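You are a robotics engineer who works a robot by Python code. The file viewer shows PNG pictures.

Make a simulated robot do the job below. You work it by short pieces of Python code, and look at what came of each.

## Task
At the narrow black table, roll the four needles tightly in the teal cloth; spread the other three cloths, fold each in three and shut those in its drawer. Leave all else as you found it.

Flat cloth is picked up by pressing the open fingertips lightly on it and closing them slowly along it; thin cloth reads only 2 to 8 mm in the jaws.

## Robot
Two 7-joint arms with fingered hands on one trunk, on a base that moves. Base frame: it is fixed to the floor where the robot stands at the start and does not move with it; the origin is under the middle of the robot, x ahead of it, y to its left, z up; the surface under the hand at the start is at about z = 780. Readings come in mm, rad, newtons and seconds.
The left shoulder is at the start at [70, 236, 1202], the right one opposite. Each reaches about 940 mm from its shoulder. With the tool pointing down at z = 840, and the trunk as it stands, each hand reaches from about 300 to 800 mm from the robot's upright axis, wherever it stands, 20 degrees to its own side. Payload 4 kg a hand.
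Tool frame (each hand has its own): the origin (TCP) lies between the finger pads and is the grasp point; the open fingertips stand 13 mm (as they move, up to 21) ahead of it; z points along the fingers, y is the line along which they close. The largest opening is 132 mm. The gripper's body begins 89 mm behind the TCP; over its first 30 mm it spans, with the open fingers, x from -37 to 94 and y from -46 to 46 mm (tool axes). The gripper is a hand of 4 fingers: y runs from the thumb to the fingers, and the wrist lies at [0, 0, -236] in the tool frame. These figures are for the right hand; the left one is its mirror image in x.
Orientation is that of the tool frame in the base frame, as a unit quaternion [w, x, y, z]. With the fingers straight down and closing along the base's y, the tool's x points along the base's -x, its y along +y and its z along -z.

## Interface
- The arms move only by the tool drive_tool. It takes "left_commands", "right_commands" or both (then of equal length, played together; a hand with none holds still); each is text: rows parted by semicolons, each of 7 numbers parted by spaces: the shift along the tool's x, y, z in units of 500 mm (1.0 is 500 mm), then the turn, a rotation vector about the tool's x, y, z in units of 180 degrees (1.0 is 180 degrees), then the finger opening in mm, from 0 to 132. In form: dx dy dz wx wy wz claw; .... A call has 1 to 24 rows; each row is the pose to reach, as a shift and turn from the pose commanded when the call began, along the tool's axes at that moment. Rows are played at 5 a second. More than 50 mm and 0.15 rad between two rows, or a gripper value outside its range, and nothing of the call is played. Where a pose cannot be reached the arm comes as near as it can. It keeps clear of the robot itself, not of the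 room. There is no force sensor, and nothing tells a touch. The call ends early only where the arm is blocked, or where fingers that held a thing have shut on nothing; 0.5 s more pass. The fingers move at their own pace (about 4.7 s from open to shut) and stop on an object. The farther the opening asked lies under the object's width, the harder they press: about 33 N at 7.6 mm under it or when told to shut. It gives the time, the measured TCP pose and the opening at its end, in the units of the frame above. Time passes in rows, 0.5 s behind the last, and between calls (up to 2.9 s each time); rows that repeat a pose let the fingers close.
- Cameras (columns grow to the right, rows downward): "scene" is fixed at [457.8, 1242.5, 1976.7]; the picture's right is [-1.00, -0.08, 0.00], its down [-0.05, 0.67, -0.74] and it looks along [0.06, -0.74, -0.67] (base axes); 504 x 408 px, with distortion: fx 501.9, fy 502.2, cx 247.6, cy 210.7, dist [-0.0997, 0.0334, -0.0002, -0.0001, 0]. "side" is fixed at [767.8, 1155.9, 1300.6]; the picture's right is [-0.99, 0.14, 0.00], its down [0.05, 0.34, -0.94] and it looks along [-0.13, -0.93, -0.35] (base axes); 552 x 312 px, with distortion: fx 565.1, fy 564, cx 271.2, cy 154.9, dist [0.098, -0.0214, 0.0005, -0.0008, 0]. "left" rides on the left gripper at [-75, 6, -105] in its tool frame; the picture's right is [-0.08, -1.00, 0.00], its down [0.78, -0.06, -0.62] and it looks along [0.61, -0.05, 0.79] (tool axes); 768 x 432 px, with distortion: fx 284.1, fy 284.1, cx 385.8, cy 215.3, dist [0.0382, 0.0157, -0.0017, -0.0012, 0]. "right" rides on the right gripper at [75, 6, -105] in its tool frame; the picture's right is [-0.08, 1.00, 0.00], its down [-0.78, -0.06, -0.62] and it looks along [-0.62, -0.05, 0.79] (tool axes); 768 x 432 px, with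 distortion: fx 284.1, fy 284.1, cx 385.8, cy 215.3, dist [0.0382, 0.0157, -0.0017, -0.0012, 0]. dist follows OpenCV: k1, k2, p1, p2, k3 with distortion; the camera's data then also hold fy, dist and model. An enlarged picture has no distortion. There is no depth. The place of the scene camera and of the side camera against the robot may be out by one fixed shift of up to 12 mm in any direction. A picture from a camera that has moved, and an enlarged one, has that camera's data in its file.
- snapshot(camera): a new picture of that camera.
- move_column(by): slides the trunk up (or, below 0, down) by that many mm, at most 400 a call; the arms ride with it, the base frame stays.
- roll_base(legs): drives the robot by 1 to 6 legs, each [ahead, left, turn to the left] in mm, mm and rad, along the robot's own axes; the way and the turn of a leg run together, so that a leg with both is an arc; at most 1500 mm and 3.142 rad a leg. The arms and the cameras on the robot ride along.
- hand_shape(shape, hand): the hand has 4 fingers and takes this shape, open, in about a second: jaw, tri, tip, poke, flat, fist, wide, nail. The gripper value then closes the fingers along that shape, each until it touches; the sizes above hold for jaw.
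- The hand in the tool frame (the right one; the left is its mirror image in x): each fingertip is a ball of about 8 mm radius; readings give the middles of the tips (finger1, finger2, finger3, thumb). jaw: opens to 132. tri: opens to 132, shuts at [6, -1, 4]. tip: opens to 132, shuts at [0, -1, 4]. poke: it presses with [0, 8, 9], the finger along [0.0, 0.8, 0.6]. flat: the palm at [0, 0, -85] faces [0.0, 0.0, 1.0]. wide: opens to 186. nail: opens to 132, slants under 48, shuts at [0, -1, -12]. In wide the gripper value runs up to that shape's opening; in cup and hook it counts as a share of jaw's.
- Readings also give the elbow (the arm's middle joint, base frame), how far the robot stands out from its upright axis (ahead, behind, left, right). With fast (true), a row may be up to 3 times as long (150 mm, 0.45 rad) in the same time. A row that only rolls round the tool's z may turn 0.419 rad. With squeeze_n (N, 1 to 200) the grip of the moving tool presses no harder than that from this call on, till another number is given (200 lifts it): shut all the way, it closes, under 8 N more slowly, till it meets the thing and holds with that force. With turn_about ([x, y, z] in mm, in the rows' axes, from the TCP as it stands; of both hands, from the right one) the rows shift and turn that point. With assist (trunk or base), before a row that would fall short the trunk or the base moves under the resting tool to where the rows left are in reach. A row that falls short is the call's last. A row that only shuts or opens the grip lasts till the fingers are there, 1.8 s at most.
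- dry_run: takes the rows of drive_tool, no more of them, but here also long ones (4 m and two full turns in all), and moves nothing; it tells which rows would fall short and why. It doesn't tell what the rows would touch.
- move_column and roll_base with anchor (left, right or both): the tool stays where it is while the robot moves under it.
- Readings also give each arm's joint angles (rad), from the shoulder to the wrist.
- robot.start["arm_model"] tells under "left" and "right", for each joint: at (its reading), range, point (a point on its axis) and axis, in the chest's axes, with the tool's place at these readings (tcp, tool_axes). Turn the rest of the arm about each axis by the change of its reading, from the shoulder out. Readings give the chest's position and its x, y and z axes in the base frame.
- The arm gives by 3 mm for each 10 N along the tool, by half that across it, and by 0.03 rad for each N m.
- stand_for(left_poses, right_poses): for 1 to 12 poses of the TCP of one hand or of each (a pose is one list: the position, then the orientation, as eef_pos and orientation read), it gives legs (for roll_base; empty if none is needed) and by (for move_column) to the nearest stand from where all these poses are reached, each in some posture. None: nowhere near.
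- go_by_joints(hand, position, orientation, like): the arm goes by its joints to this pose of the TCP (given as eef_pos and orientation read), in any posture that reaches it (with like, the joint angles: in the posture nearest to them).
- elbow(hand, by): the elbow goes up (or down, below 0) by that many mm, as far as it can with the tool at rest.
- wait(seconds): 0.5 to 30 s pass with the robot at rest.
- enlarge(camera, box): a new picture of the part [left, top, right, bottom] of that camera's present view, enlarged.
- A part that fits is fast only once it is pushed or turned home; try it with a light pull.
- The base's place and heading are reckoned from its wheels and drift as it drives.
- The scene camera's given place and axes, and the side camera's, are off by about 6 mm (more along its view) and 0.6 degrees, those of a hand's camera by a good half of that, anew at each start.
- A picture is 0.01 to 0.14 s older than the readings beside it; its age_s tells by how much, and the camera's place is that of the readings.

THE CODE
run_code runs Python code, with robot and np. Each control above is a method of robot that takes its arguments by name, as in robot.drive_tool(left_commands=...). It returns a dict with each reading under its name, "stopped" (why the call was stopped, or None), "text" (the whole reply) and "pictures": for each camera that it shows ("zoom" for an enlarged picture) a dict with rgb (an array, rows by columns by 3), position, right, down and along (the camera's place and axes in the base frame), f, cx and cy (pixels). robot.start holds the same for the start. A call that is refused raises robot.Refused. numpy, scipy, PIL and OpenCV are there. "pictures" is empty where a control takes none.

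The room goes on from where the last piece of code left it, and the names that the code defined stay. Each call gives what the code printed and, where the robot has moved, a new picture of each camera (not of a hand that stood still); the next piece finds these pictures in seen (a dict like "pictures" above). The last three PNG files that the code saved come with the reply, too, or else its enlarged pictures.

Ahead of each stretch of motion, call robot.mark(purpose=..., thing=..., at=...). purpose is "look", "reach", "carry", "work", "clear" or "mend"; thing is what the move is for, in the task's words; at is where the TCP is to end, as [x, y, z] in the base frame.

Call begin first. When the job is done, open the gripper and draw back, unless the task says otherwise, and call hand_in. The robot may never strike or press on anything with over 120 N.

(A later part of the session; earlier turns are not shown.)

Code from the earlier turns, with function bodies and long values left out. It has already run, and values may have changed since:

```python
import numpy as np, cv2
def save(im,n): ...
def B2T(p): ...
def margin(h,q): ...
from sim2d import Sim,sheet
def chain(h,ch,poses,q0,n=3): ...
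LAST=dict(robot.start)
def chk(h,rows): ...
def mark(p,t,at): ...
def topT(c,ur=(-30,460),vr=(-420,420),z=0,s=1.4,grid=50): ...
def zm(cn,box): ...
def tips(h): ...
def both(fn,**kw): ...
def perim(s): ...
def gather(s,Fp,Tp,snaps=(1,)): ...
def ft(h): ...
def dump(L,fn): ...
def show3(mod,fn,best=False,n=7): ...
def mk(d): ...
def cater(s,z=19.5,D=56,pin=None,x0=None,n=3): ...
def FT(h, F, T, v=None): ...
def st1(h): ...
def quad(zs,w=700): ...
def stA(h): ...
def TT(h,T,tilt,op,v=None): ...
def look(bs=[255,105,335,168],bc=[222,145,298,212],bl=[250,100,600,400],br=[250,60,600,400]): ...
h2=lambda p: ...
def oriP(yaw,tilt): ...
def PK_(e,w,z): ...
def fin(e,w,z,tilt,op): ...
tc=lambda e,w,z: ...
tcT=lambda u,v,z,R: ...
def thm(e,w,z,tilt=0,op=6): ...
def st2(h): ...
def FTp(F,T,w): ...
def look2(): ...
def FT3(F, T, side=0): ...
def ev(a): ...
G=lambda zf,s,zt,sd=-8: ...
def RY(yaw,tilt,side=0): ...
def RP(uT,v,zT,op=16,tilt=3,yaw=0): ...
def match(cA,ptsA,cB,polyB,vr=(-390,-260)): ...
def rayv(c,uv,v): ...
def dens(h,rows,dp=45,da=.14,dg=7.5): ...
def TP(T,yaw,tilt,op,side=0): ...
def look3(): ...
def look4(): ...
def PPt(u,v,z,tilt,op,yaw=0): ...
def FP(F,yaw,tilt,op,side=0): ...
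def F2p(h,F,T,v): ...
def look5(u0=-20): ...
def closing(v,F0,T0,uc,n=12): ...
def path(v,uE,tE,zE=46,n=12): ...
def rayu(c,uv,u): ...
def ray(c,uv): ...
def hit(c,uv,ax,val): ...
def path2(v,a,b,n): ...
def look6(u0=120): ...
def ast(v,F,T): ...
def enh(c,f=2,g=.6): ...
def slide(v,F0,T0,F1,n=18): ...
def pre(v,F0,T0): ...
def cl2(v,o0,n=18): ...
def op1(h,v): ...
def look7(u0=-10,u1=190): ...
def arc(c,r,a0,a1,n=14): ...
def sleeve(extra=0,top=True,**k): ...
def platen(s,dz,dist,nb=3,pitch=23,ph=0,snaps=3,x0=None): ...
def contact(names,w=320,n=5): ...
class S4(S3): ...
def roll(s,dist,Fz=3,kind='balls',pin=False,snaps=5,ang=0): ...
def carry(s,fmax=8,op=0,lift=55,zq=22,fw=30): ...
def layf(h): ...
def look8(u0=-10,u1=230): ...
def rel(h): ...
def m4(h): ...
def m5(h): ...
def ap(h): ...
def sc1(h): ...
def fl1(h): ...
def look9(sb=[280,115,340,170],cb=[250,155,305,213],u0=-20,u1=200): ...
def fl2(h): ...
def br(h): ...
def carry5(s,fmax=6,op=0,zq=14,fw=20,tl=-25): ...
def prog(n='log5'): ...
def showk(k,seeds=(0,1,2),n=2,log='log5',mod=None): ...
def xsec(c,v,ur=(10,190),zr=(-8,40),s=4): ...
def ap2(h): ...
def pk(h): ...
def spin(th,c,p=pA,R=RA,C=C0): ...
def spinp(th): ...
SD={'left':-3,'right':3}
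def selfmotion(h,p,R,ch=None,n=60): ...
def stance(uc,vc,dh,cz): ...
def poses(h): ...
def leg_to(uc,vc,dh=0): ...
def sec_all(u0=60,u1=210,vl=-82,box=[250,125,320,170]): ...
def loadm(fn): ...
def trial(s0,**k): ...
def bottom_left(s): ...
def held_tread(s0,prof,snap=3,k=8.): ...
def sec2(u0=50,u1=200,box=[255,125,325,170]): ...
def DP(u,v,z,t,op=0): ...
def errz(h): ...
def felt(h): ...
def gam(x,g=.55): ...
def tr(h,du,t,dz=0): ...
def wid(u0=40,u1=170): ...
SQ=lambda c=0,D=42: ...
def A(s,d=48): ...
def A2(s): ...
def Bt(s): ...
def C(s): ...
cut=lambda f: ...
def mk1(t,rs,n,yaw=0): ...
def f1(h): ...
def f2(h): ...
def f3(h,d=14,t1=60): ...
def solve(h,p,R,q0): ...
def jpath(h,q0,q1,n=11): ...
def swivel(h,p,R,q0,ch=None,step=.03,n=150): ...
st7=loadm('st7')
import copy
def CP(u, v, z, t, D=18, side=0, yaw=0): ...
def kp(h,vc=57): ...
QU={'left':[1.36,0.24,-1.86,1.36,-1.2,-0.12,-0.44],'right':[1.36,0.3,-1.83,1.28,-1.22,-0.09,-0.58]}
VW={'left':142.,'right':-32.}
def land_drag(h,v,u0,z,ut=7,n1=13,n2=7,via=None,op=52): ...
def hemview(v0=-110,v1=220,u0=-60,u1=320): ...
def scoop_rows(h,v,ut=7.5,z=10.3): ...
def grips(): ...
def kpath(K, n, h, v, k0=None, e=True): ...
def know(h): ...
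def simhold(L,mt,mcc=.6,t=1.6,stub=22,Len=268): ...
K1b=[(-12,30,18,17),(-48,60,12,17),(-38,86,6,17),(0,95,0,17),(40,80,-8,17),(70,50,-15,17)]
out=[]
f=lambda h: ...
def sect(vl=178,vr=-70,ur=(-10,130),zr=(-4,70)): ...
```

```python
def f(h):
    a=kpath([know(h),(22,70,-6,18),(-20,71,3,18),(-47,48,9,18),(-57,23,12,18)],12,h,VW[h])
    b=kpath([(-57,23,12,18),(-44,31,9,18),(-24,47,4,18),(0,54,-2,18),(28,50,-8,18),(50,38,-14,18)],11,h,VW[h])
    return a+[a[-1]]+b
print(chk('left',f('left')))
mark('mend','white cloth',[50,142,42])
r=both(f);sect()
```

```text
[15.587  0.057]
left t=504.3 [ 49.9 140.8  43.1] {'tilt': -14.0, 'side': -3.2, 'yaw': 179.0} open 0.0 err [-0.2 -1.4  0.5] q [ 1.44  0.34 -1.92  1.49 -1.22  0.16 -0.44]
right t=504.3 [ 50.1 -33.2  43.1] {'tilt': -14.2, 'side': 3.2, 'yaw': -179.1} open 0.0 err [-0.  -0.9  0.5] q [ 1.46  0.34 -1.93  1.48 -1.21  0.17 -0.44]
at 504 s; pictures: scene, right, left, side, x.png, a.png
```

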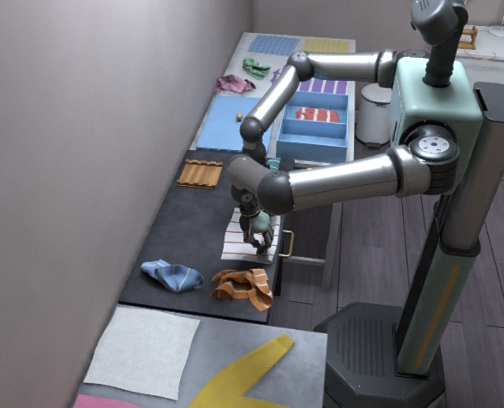

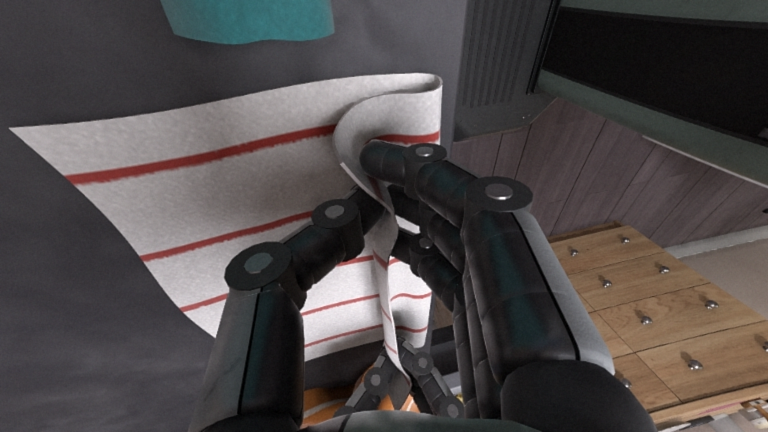

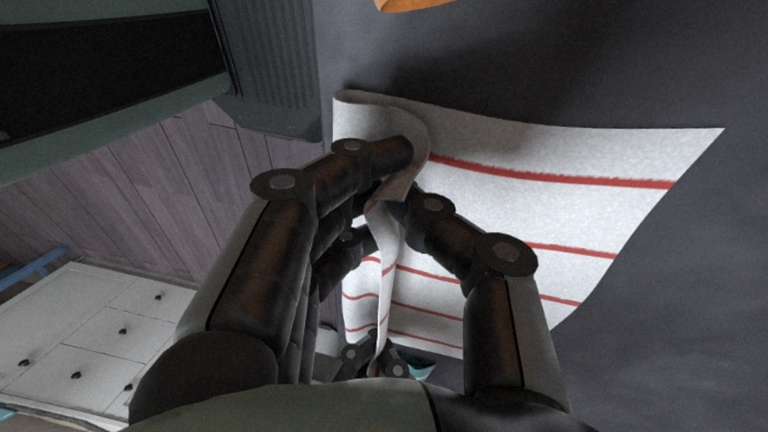

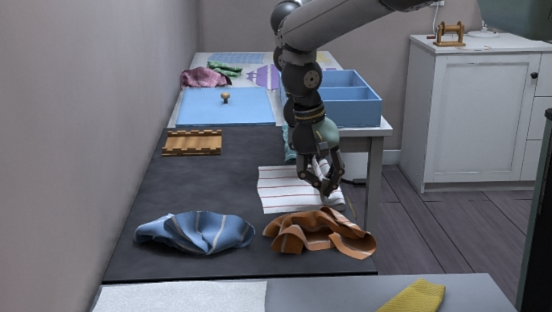

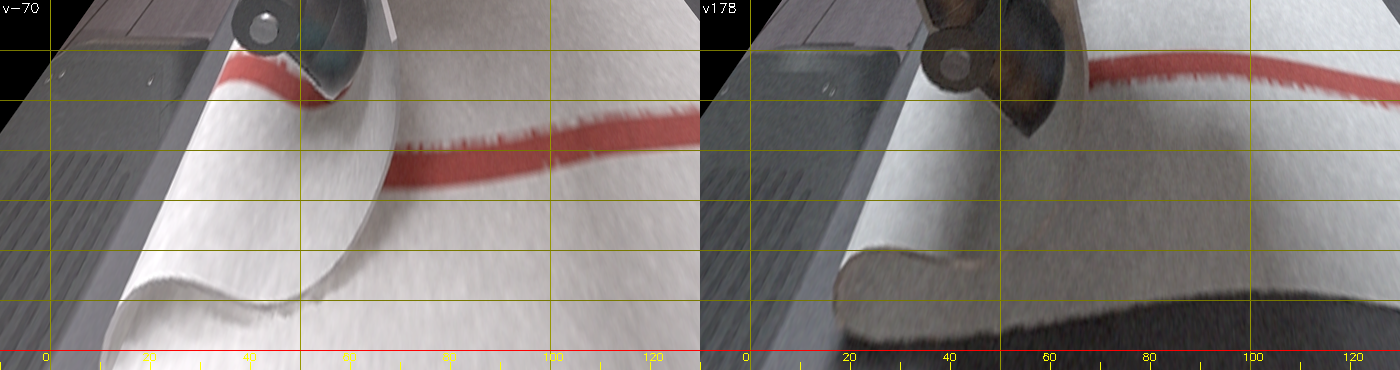

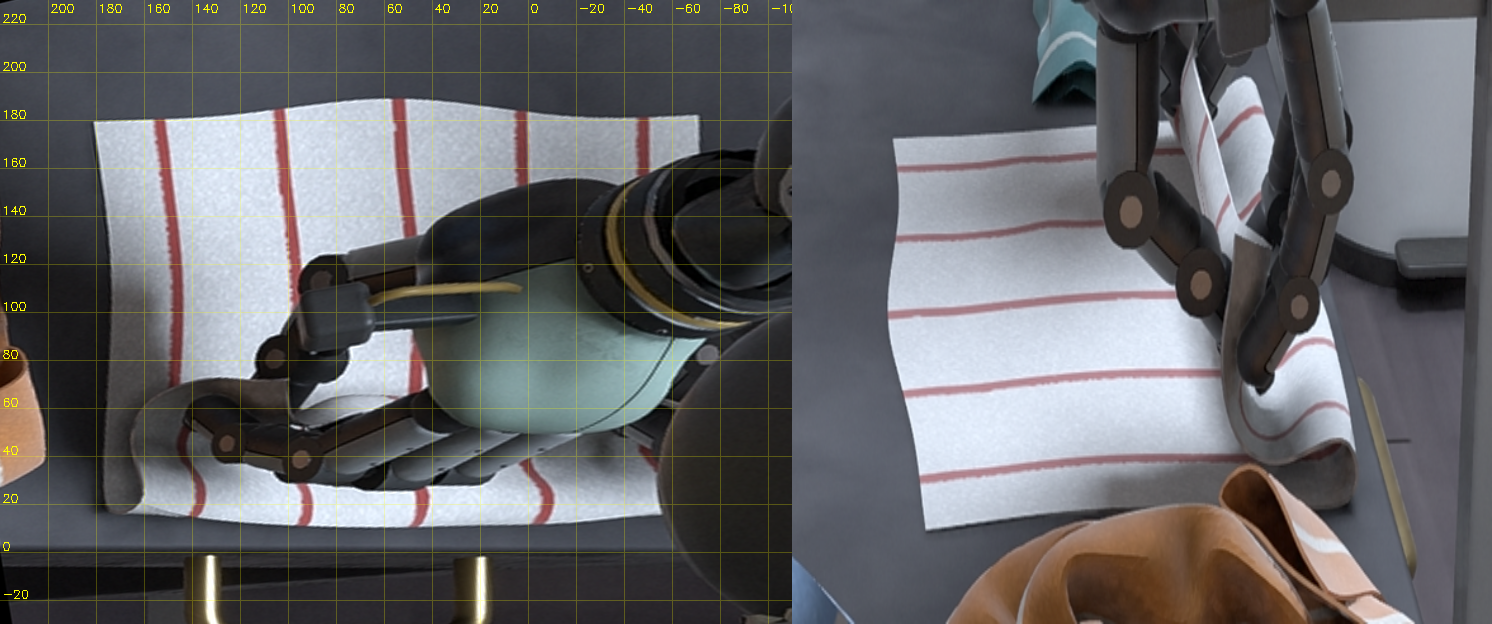

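```python
def lay_release(h,v,uf,zf=22,n=4,up=(32,40)):
    a=kpath([know(h),(uf-6,zf+7,-18,18),(uf,zf,-20,18)],n,h,v)
    b=[CP(uf+du,v,zf+dz,t,D,SD[h]) for du,dz,t,D in((1,0,-20,30),(3,.5,-20,34),(6,1.5,-20,39),(9,2,-20,44),(14,3,-19,49),(21,4.5,-17,54),(28,7,-15,59),(32,14,-12,64),(up[0]+1,26,-8,68),(up[0],up[1],-4,70))]
    return a+b
f=lambda h:lay_release(h,VW[h],69)
mark('work','white cloth',[101,142,66])
r=both(f);sect(zr=(-4,50))
```

```text
left t=508.2 [ 99.5 140.7  67.3] {'tilt': -4.1, 'side': -3.3, 'yaw': 179.8} open 50.5 err [-0.8 -1.5  0.7] q [ 1.52  0.36 -1.93  1.52 -1.17  0.05 -0.4 ]
right t=508.2 [100.1 -34.3  67.6] {'tilt': -3.8, 'side': 3.0, 'yaw': -179.8} open 48.3 err [-0.2 -2.   1. ] q [ 1.52  0.37 -1.92  1.52 -1.18  0.05 -0.42]
at 508 s; pictures: scene, right, left, side, x.png, a.png
```

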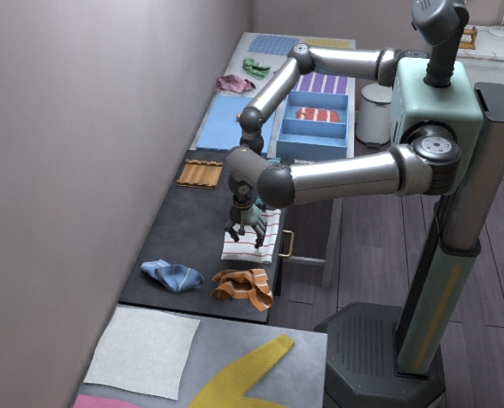

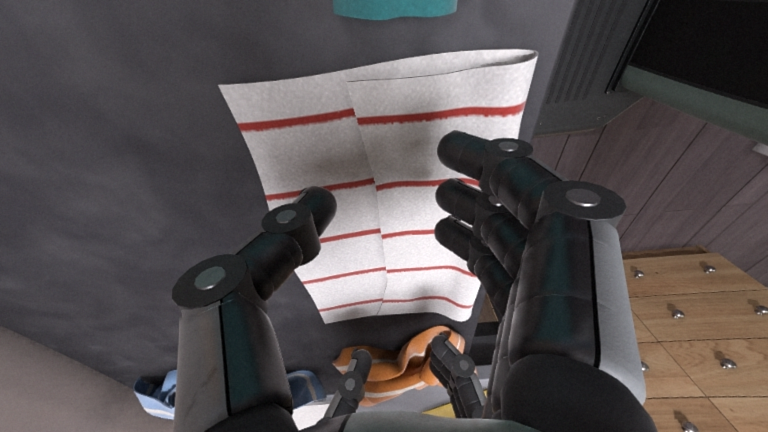

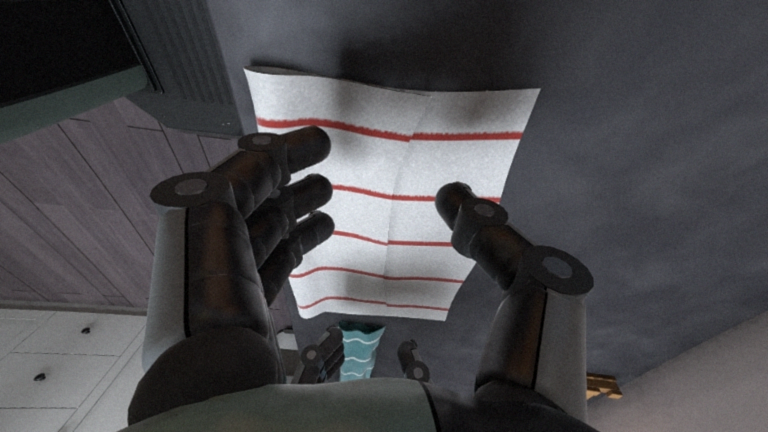

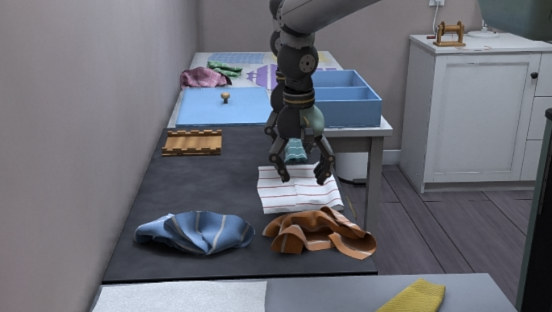

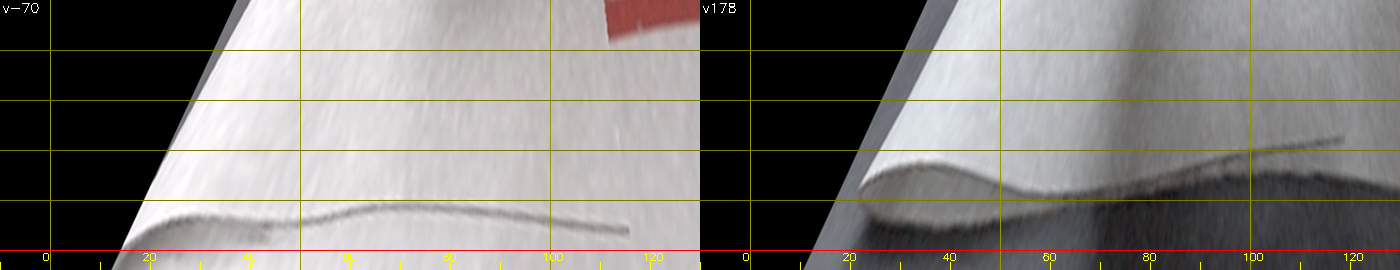

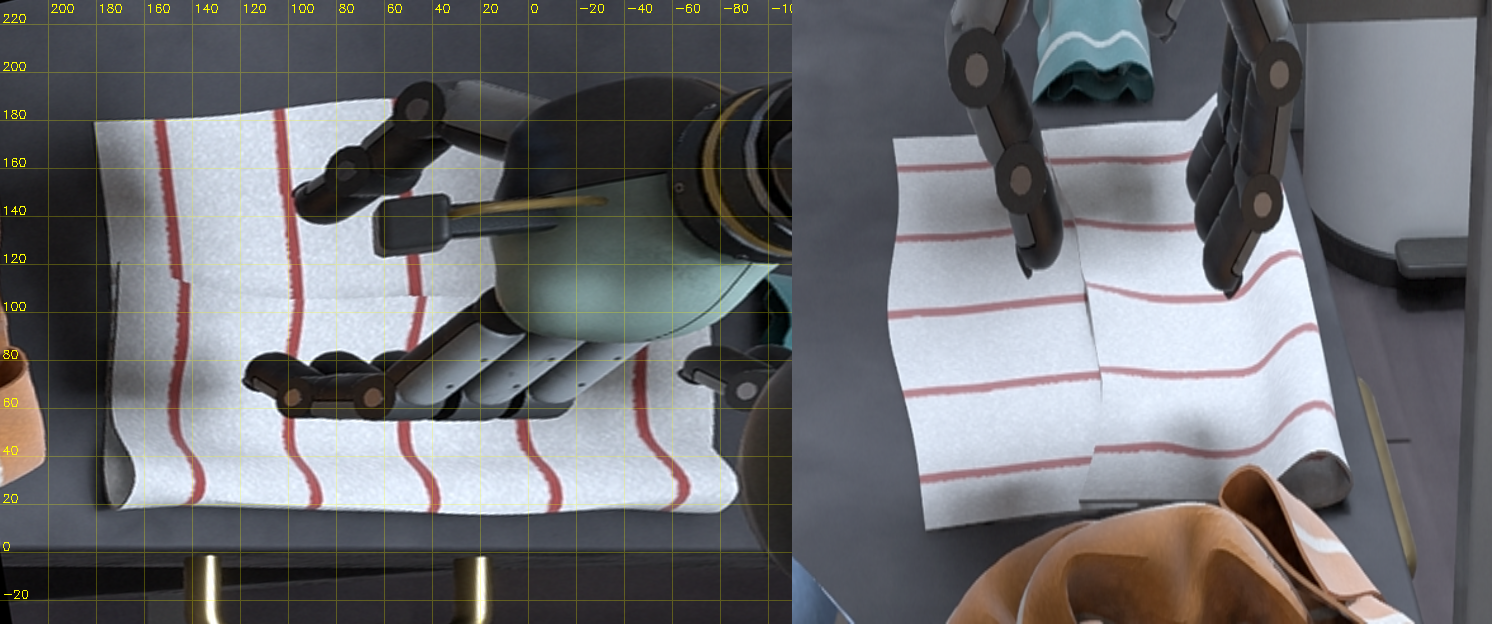

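```python
f=lambda h:land_drag(h,VW[h],49,11.2,n1=10)
mark('reach','white cloth',[-25,142,0])
r=both(f,squeeze_n=10)
for h in('left','right'):print(h,tips(h).round(1))
sect(ur=(-50,90),zr=(-25,40))
```

```text
left t=512.3 [-27.3 140.9  -0.1] {'tilt': 26.0, 'side': -3.1, 'yaw': -178.6} open 51.8 err [-0.2 -0.5  0.9] q [ 1.28  0.39 -2.13  2.08 -1.06 -1.01  0.06]
right t=512.3 [-26.4 -33.4   0.3] {'tilt': 26.3, 'side': 3.0, 'yaw': 178.7} open 51.8 err [ 0.7 -2.1  1.3] q [ 1.3   0.39 -2.14  2.09 -1.05 -1.    0.04]
left [[-56.2 163.2 -21. ]
 [-55.8 140.1 -19.3]
 [-55.3 116.9 -19. ]
 [  7.3 141.5  11.9]]
right [[-54.1 -56.1 -20.5]
 [-54.5 -32.2 -18.9]
 [-54.1  -9.7 -19.2]
 [  6.8 -34.   13.2]]
at 513 s; pictures: scene, right, left, side, x.png, a.png
```

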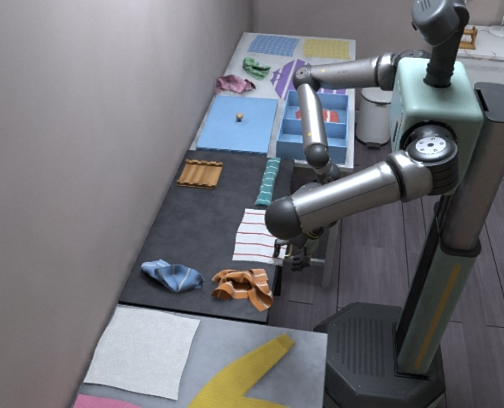

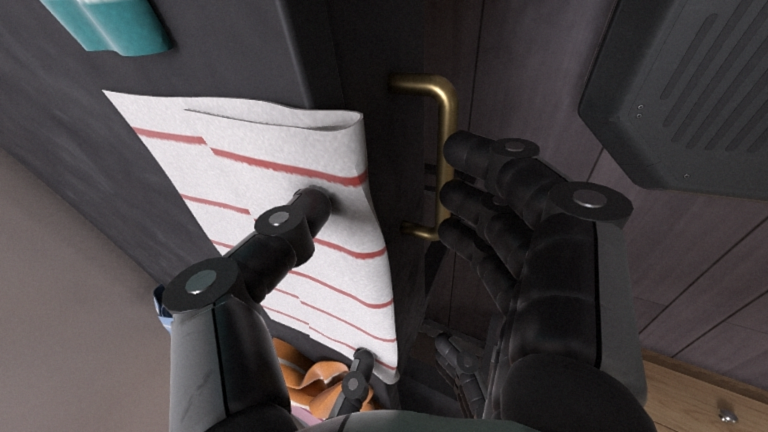

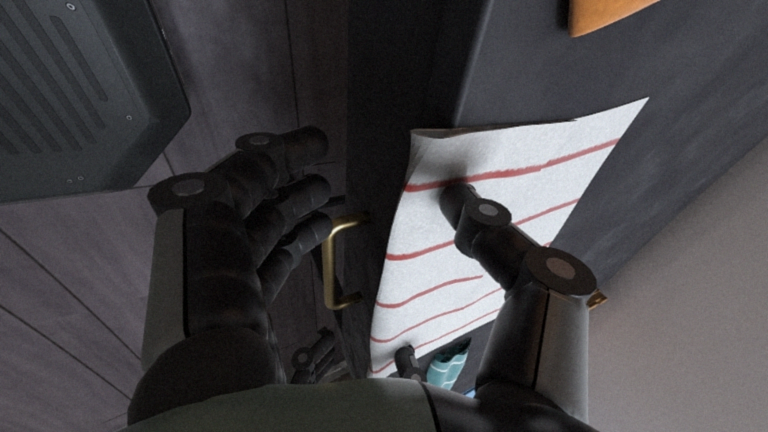

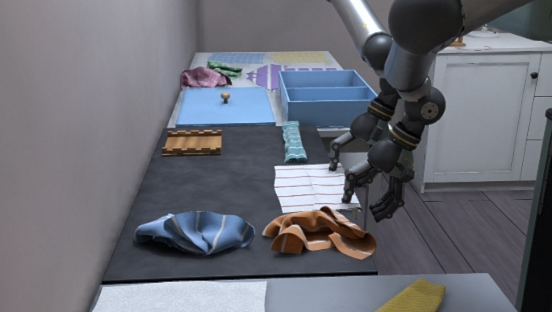

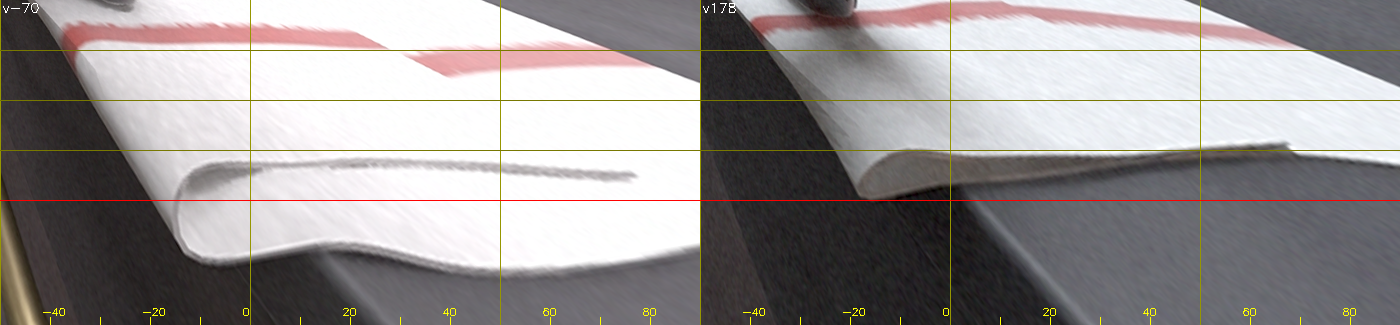

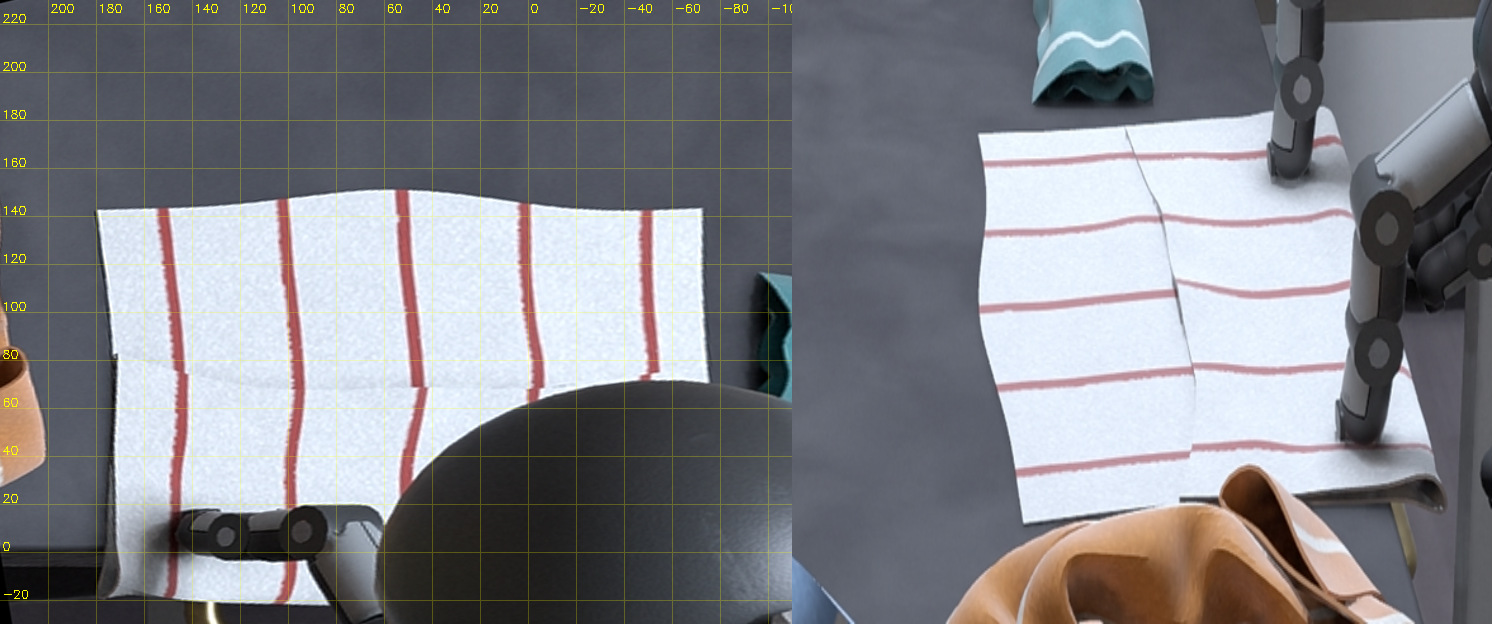

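```python
mark('reach','white cloth',[-2,142,12])
r=both(lambda h:scoop_rows(h,VW[h],z=11.8),squeeze_n=10)
for h in('left','right'):print(h,tips(h).round(1))
grips();sect(ur=(-50,90),zr=(-15,50))
```

```text
left t=515.9 [ -4.6 141.1  12.5] {'tilt': 19.9, 'side': -3.1, 'yaw': -178.9} open 1.1 err [-1.3 -0.9  0.4] q [ 1.39  0.41 -2.11  2.05 -1.01 -0.77 -0.02]
right t=515.9 [ -3.1 -33.7  14. ] {'tilt': 20.1, 'side': 2.9, 'yaw': 178.9} open 0.0 err [ 0.2 -1.7  1.9] q [ 1.4   0.42 -2.11  2.05 -1.01 -0.77 -0.03]
left [[ -5.6 164.3   5.6]
 [ -8.9 140.1   4.9]
 [ -4.6 118.    8.5]
 [  8.5 141.2  14.2]]
right [[ -7.4 -55.6   6.3]
 [ -7.2 -33.4   6.7]
 [ -7.  -10.3   9.2]
 [  9.2 -34.3  14.8]]
at 516 s; pictures: scene, right, left, side, z.png, x.png, a.png
```

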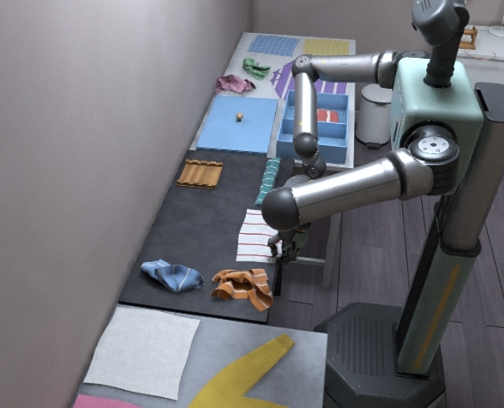

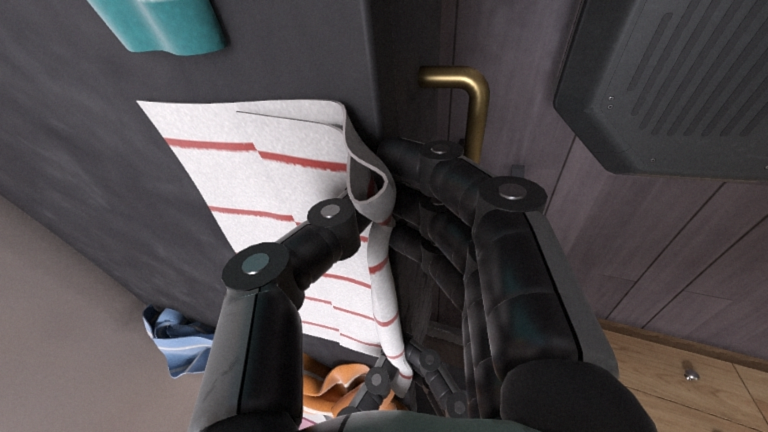

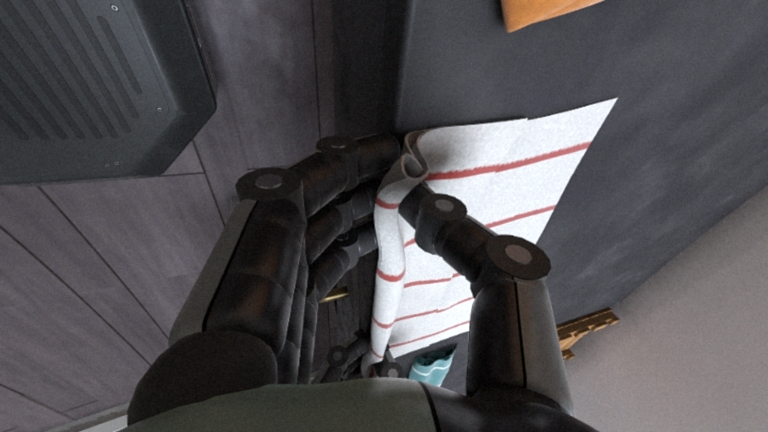

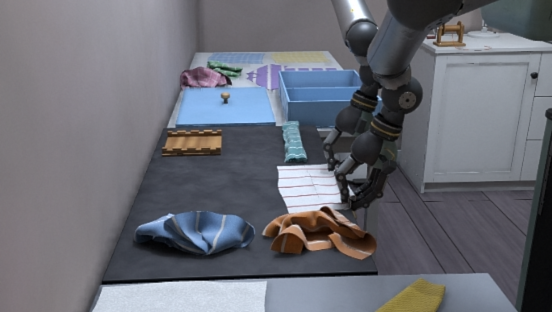

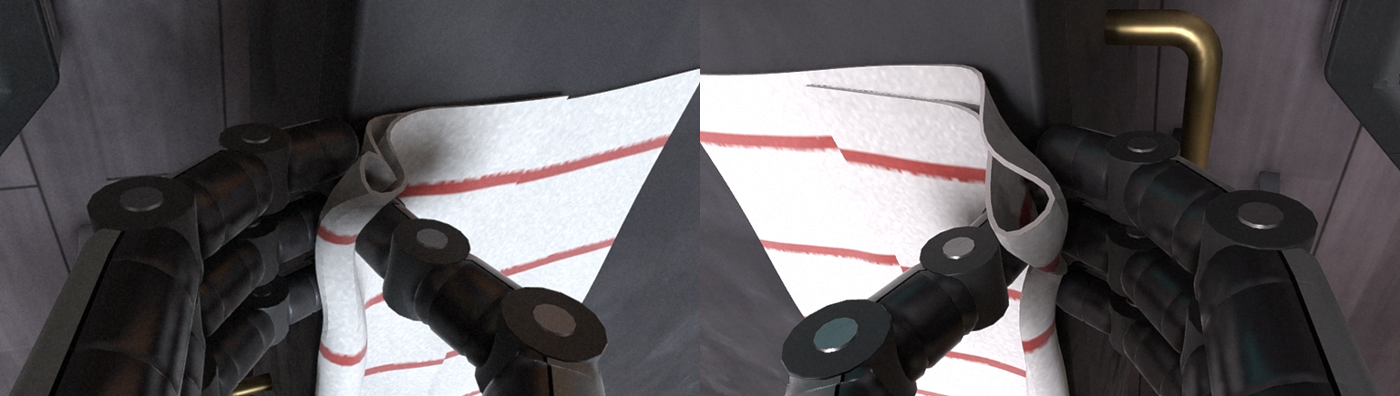

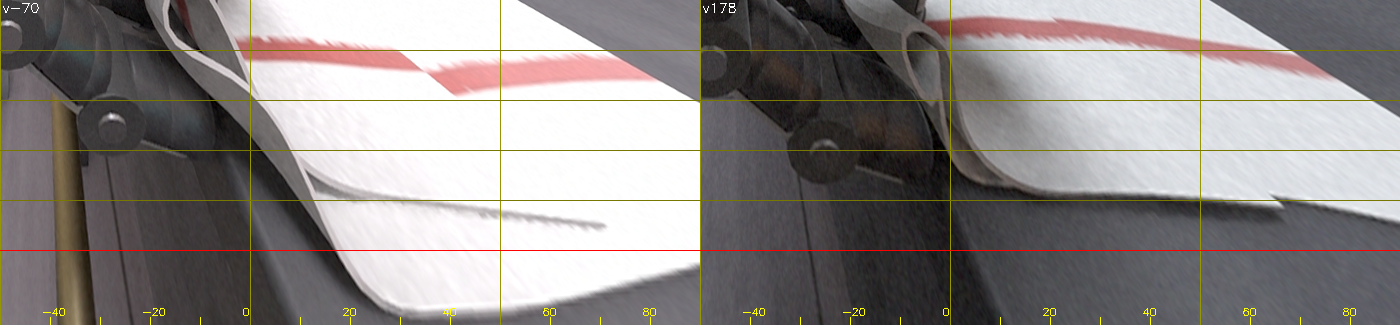

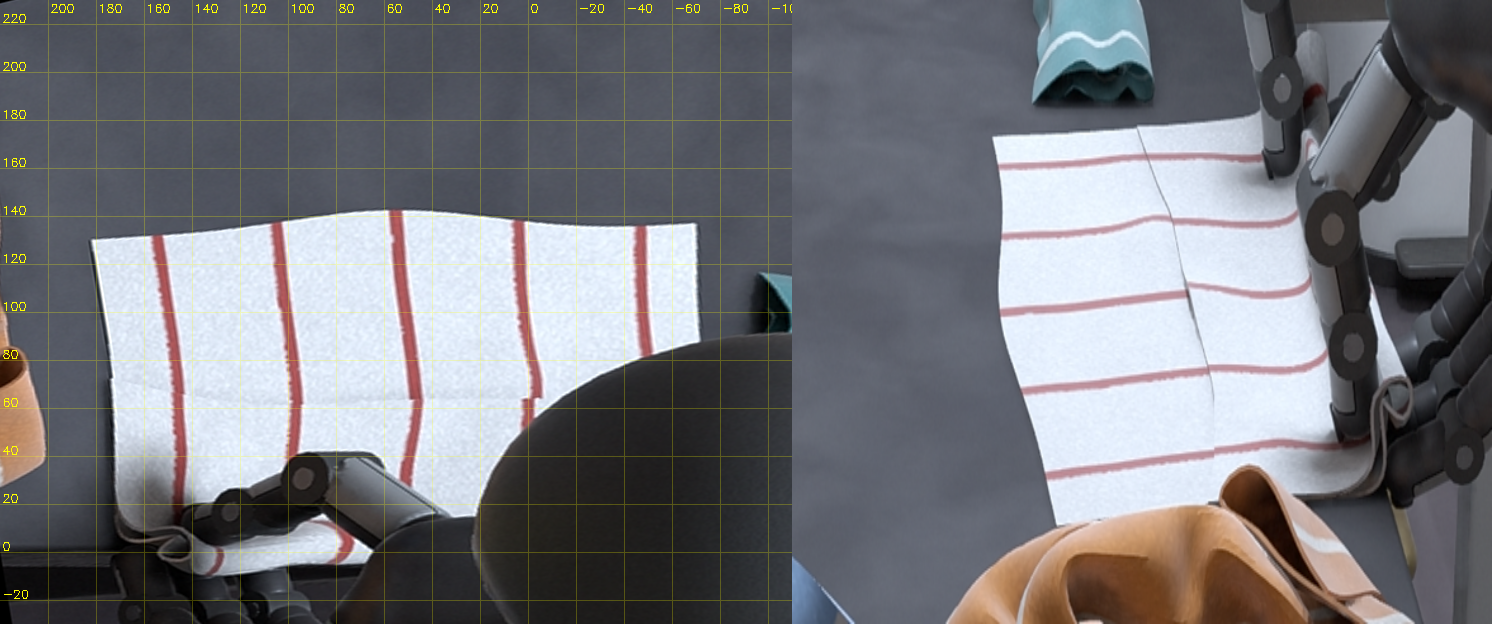

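```python
def f(h):
    a=kpath([know(h),(-14,17,17,18),(-39,21,12,18)],6,h,VW[h])
    b=kpath([(-39,21,12,18),(-30,27,9,18),(-17,36,4,18),(2,42,-2,18),(26,41,-9,18),(48,35,-15,18)],11,h,VW[h])
    return a+[a[-1]]+b
print(chk('left',f('left')))
mark('work','white cloth',[48,142,39])
r=both(f);sect(ur=(-20,120),zr=(-15,60))
```

```text
[10.843  0.055]
left t=520.0 [ 47.5 140.8  40.1] {'tilt': -15.1, 'side': -3.3, 'yaw': 179.0} open 0.0 err [-0.7 -1.4  0.5] q [ 1.48  0.32 -1.98  1.48 -1.17  0.21 -0.42]
right t=520.0 [ 48.4 -33.8  40.3] {'tilt': -14.9, 'side': 3.0, 'yaw': -179.2} open 0.0 err [ 0.2 -1.6  0.7] q [ 1.48  0.32 -1.99  1.48 -1.18  0.21 -0.42]
at 520 s; pictures: scene, right, left, side, x.png, a.png
```

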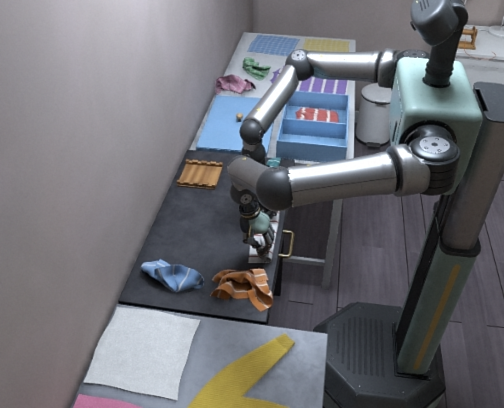

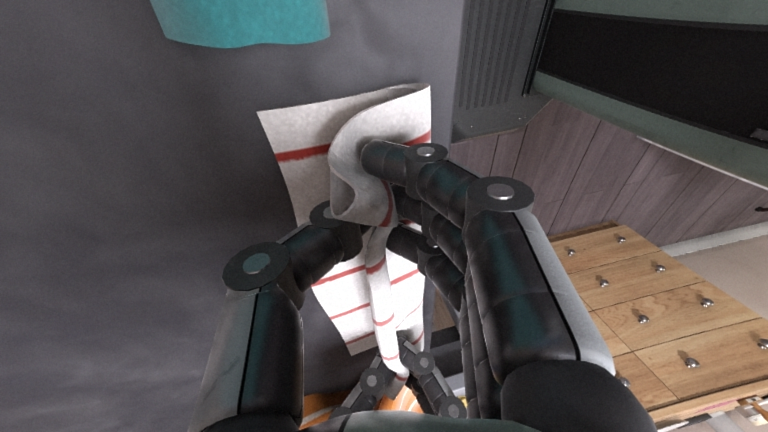

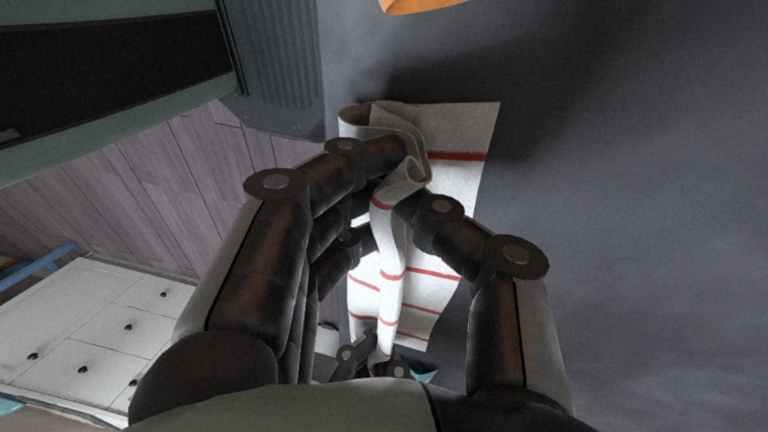

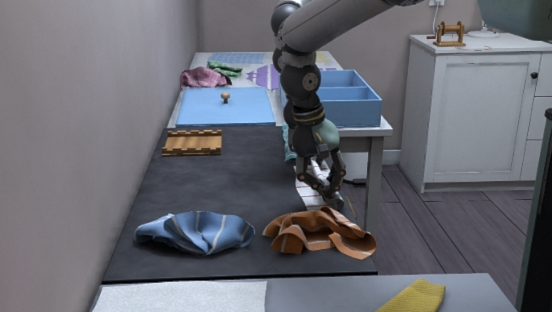

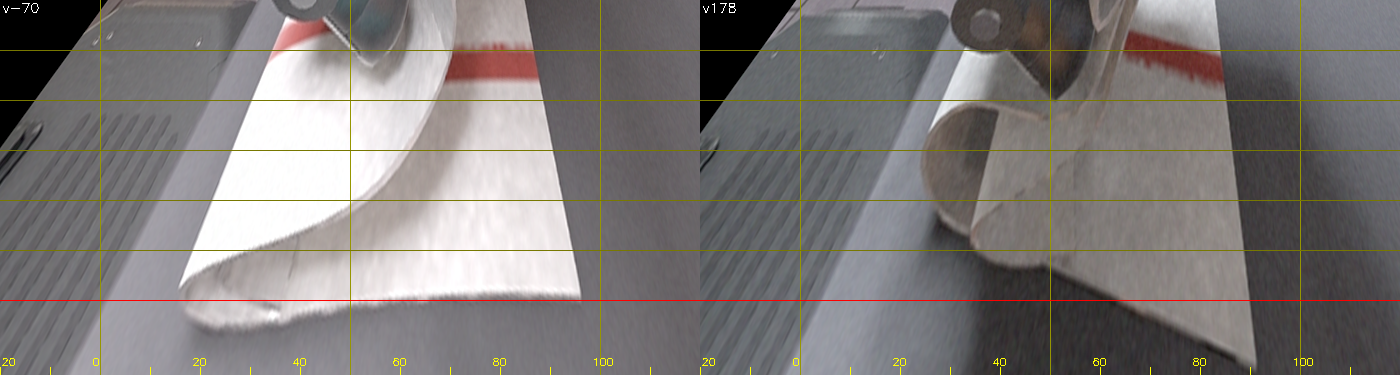

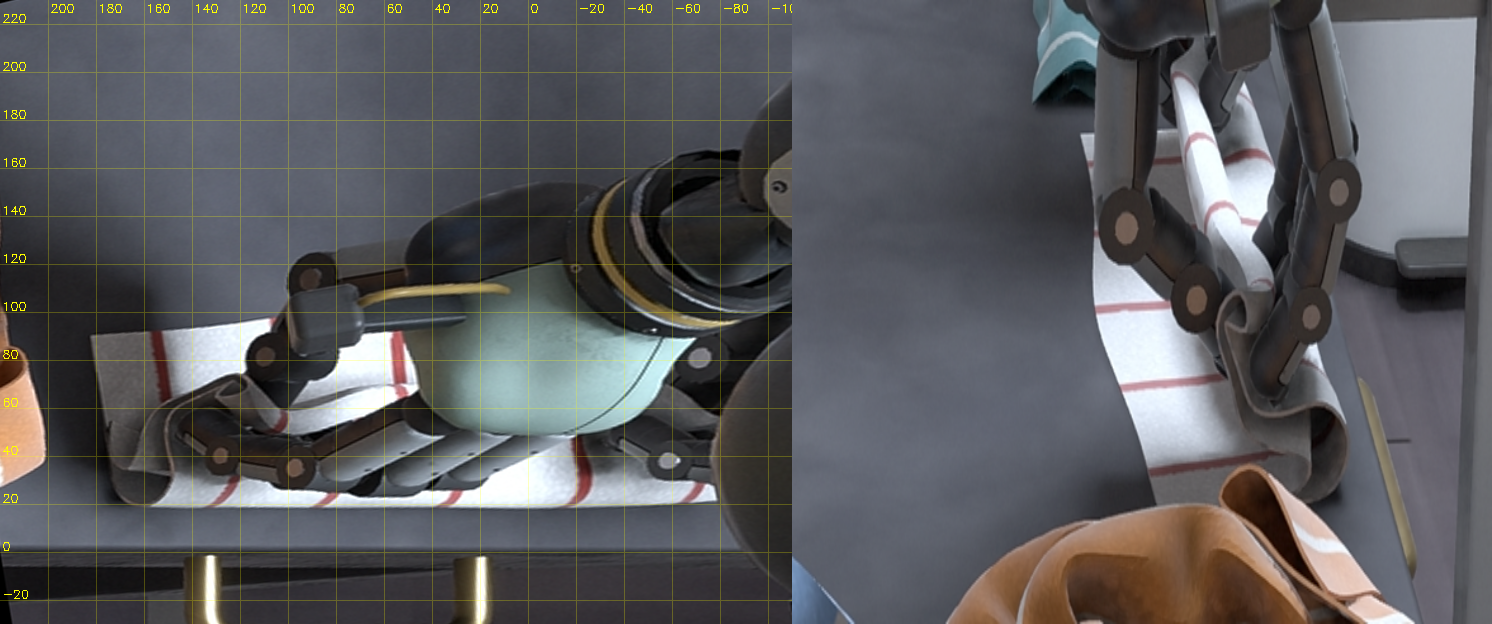

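```python
f=lambda h:lay_release(h,VW[h],66,zf=24,n=4,up=(30,46))
mark('work','white cloth',[96,142,74])
r=both(f);sect(ur=(-10,130),zr=(-10,50))
```

```text
left t=523.3 [ 95.  141.2  75.4] {'tilt': -3.9, 'side': -3.2, 'yaw': 179.7} open 47.5 err [-0.3 -1.   0.8] q [ 1.55  0.37 -1.96  1.57 -1.15  0.06 -0.37]
right t=523.3 [ 95.2 -34.3  75.6] {'tilt': -3.8, 'side': 3.2, 'yaw': -179.8} open 44.3 err [-0.1 -2.   1. ] q [ 1.56  0.37 -1.96  1.56 -1.15  0.07 -0.38]
at 523 s; pictures: scene, right, left, side, x.png, a.png
```

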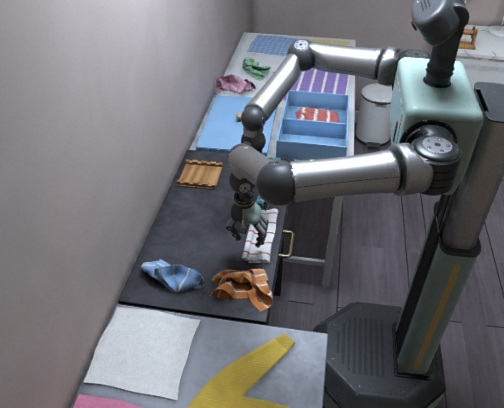

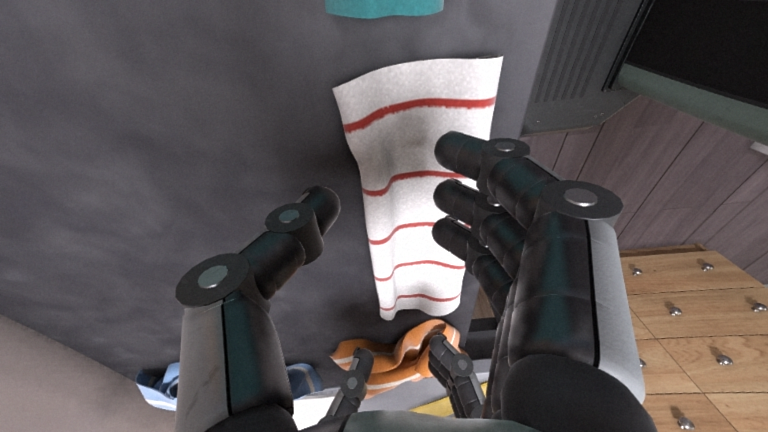

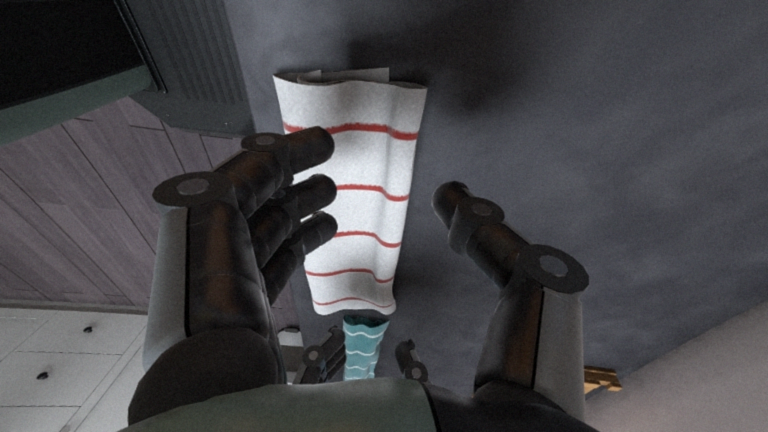

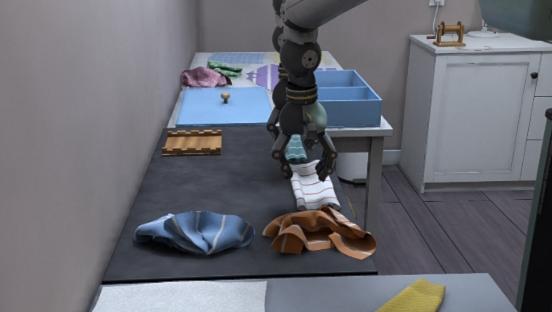

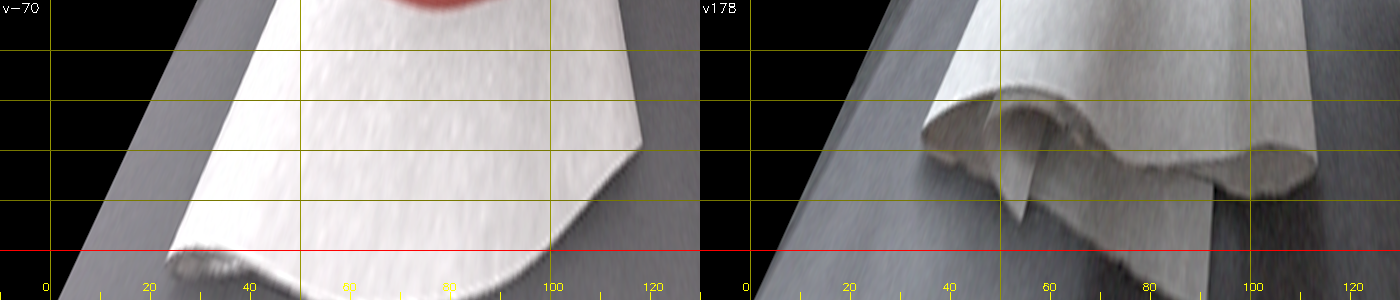

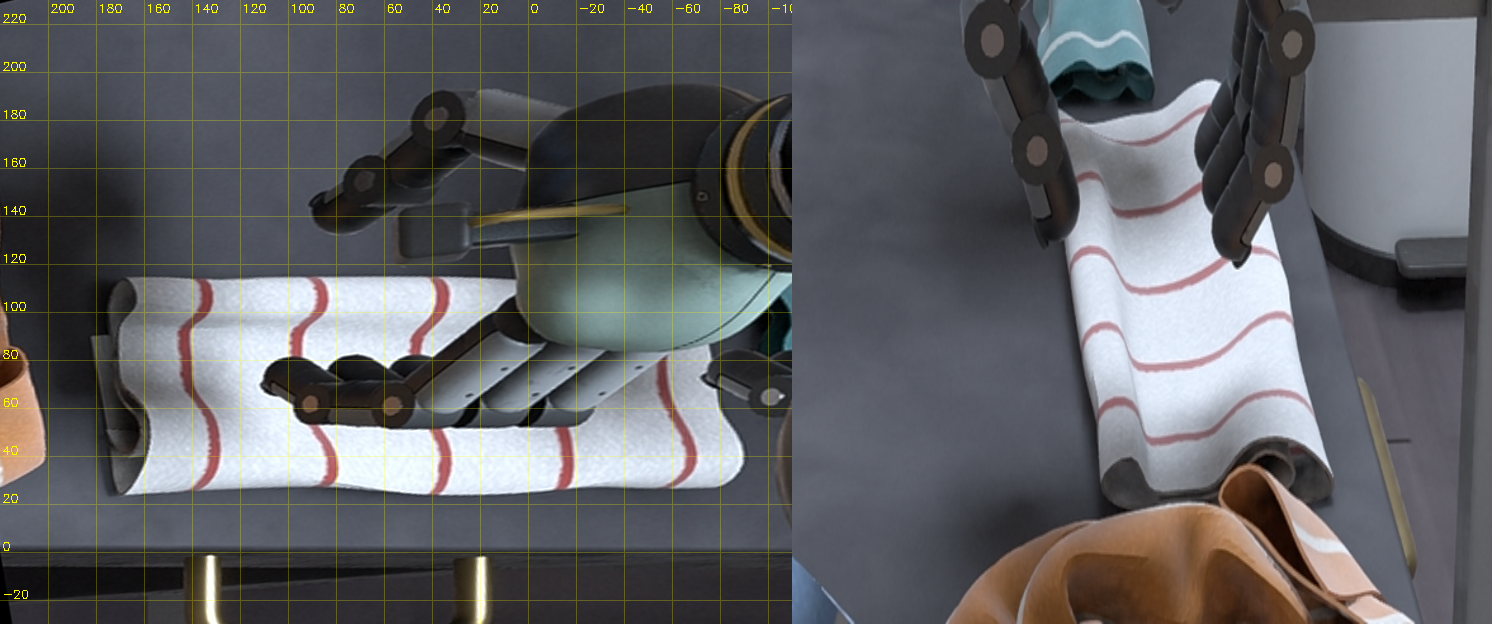

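```python
print(B2T(LAST['chest position']).round(1))
for uc,cz in ((-411,1312),(-411,1250),(-480,1250),(-550,1250)):
  ch=stance(uc,56,0,cz)
  for t in (15,30,45,55):
    P=[CP(u,0,-76,t,30)[:2] for u in (-33,-80,-130,-180,-230,-280,-330)]
    c=chain('right',ch,[CP(-50,-10,0,t)[:2]]+P,QU['right'])[1:]
    print(uc,cz,t,[round(float(margin('right',a)),2) if e<2 and e2<1 else -round(e) for a,e,e2 in c],c[3][0].round(2))
import glob;print(sorted(glob.glob('pics/*'))[-12:])
```

```text
[-411.8   55.3  517.2]
-411 1312 15 [0.32, 0.25, 0.16, 0.09, 0.02, -17, -36] [ 0.92  0.17 -2.12  1.98 -1.37 -1.09  0.4 ]
-411 1312 30 [0.63, 0.58, 0.5, 0.38, 0.27, 0.17, 0.08] [ 0.64  0.36 -2.01  1.99 -0.89 -1.62 -0.27]
-411 1312 45 [0.28, 0.34, 0.23, 0.12, 0.02, -17, -31] [ 0.62  0.22 -2.2   1.85 -0.94 -1.89 -0.02]
-411 1312 55 [0.24, 0.18, 0.06, -10, -27, -43, -55] [ 0.61  0.12 -2.34  1.73 -0.82 -1.99  0.02]
-411 1250 15 [0.25, 0.2, 0.16, 0.09, 0.02, -47, -78] [ 1.27 -0.13 -2.34  2.19 -1.37 -0.84  0.89]
-411 1250 30 [0.1, 0.02, -10, -46, -92, -139, -176] [ 1.18 -0.38 -2.55  2.11 -1.45 -0.81  1.63]
-411 1250 45 [-48, -59, -99, -147, -192, -248, -422] [ 0.93 -0.38 -2.55  1.84 -1.45 -0.58  2.03]
-411 1250 55 [0.2, 0.07, -12, -35, -58, -81, -99] [ 0.69  0.18 -2.34  1.98 -0.62 -1.99 -0.23]
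-480 1250 15 [0.29, 0.25, 0.22, 0.18, 0.12, 0.03, -26] [ 1.26  0.13 -2.17  2.11 -1.29 -0.82  0.46]
-480 1250 30 [0.31, 0.48, 0.42, 0.36, 0.29, 0.18, 0.07] [ 0.52  0.55 -1.62  2.15 -0.75 -1.61 -0.78]
-480 1250 45 [0.47, 0.45, 0.3, 0.17, 0.05, -18, -39] [ 0.72  0.37 -2.01  2.06 -0.89 -1.84 -0.28]
-480 1250 55 [0.35, 0.26, 0.12, -4, -26, -49, -72] [ 0.74  0.26 -2.17  1.96 -0.86 -1.99 -0.15]
-550 1250 15 [0.33, 0.29, 0.26, 0.23, 0.19, 0.15, 0.07] [ 1.22  0.29 -2.    1.98 -1.24 -0.77  0.11]
-550 1250 30 [0.49, 0.47, 0.55, 0.45, 0.38, 0.33, 0.22] [ 0.5   0.56 -1.43  2.06 -0.73 -1.48 -0.96]
-550 1250 45 [0.54, 0.46, 0.47, 0.36, 0.22, 0.09, -9] [ 0.88  0.37 -2.    2.   -0.89 -1.65 -0.28]
-550 1250 55 [0.2, 0.28, 0.32, 0.18, 0.05, -17, -40] [ 0.88  0.27 -2.14  1.91 -0.94 -1.83 -0.09]
['pics/994_zoom.json', 'pics/994_zoom.png', 'pics/995_zoom.json', 'pics/995_zoom.png', 'pics/996_zoom.json', 'pics/996_zoom.png', 'pics/997_zoom.json', 'pics/997_zoom.png', 'pics/998_zoom.json', 'pics/998_zoom.png', 'pics/999_zoom.json', 'pics/999_zoom.png']
at 523 s; pictures: none, as the robot has not moved
```

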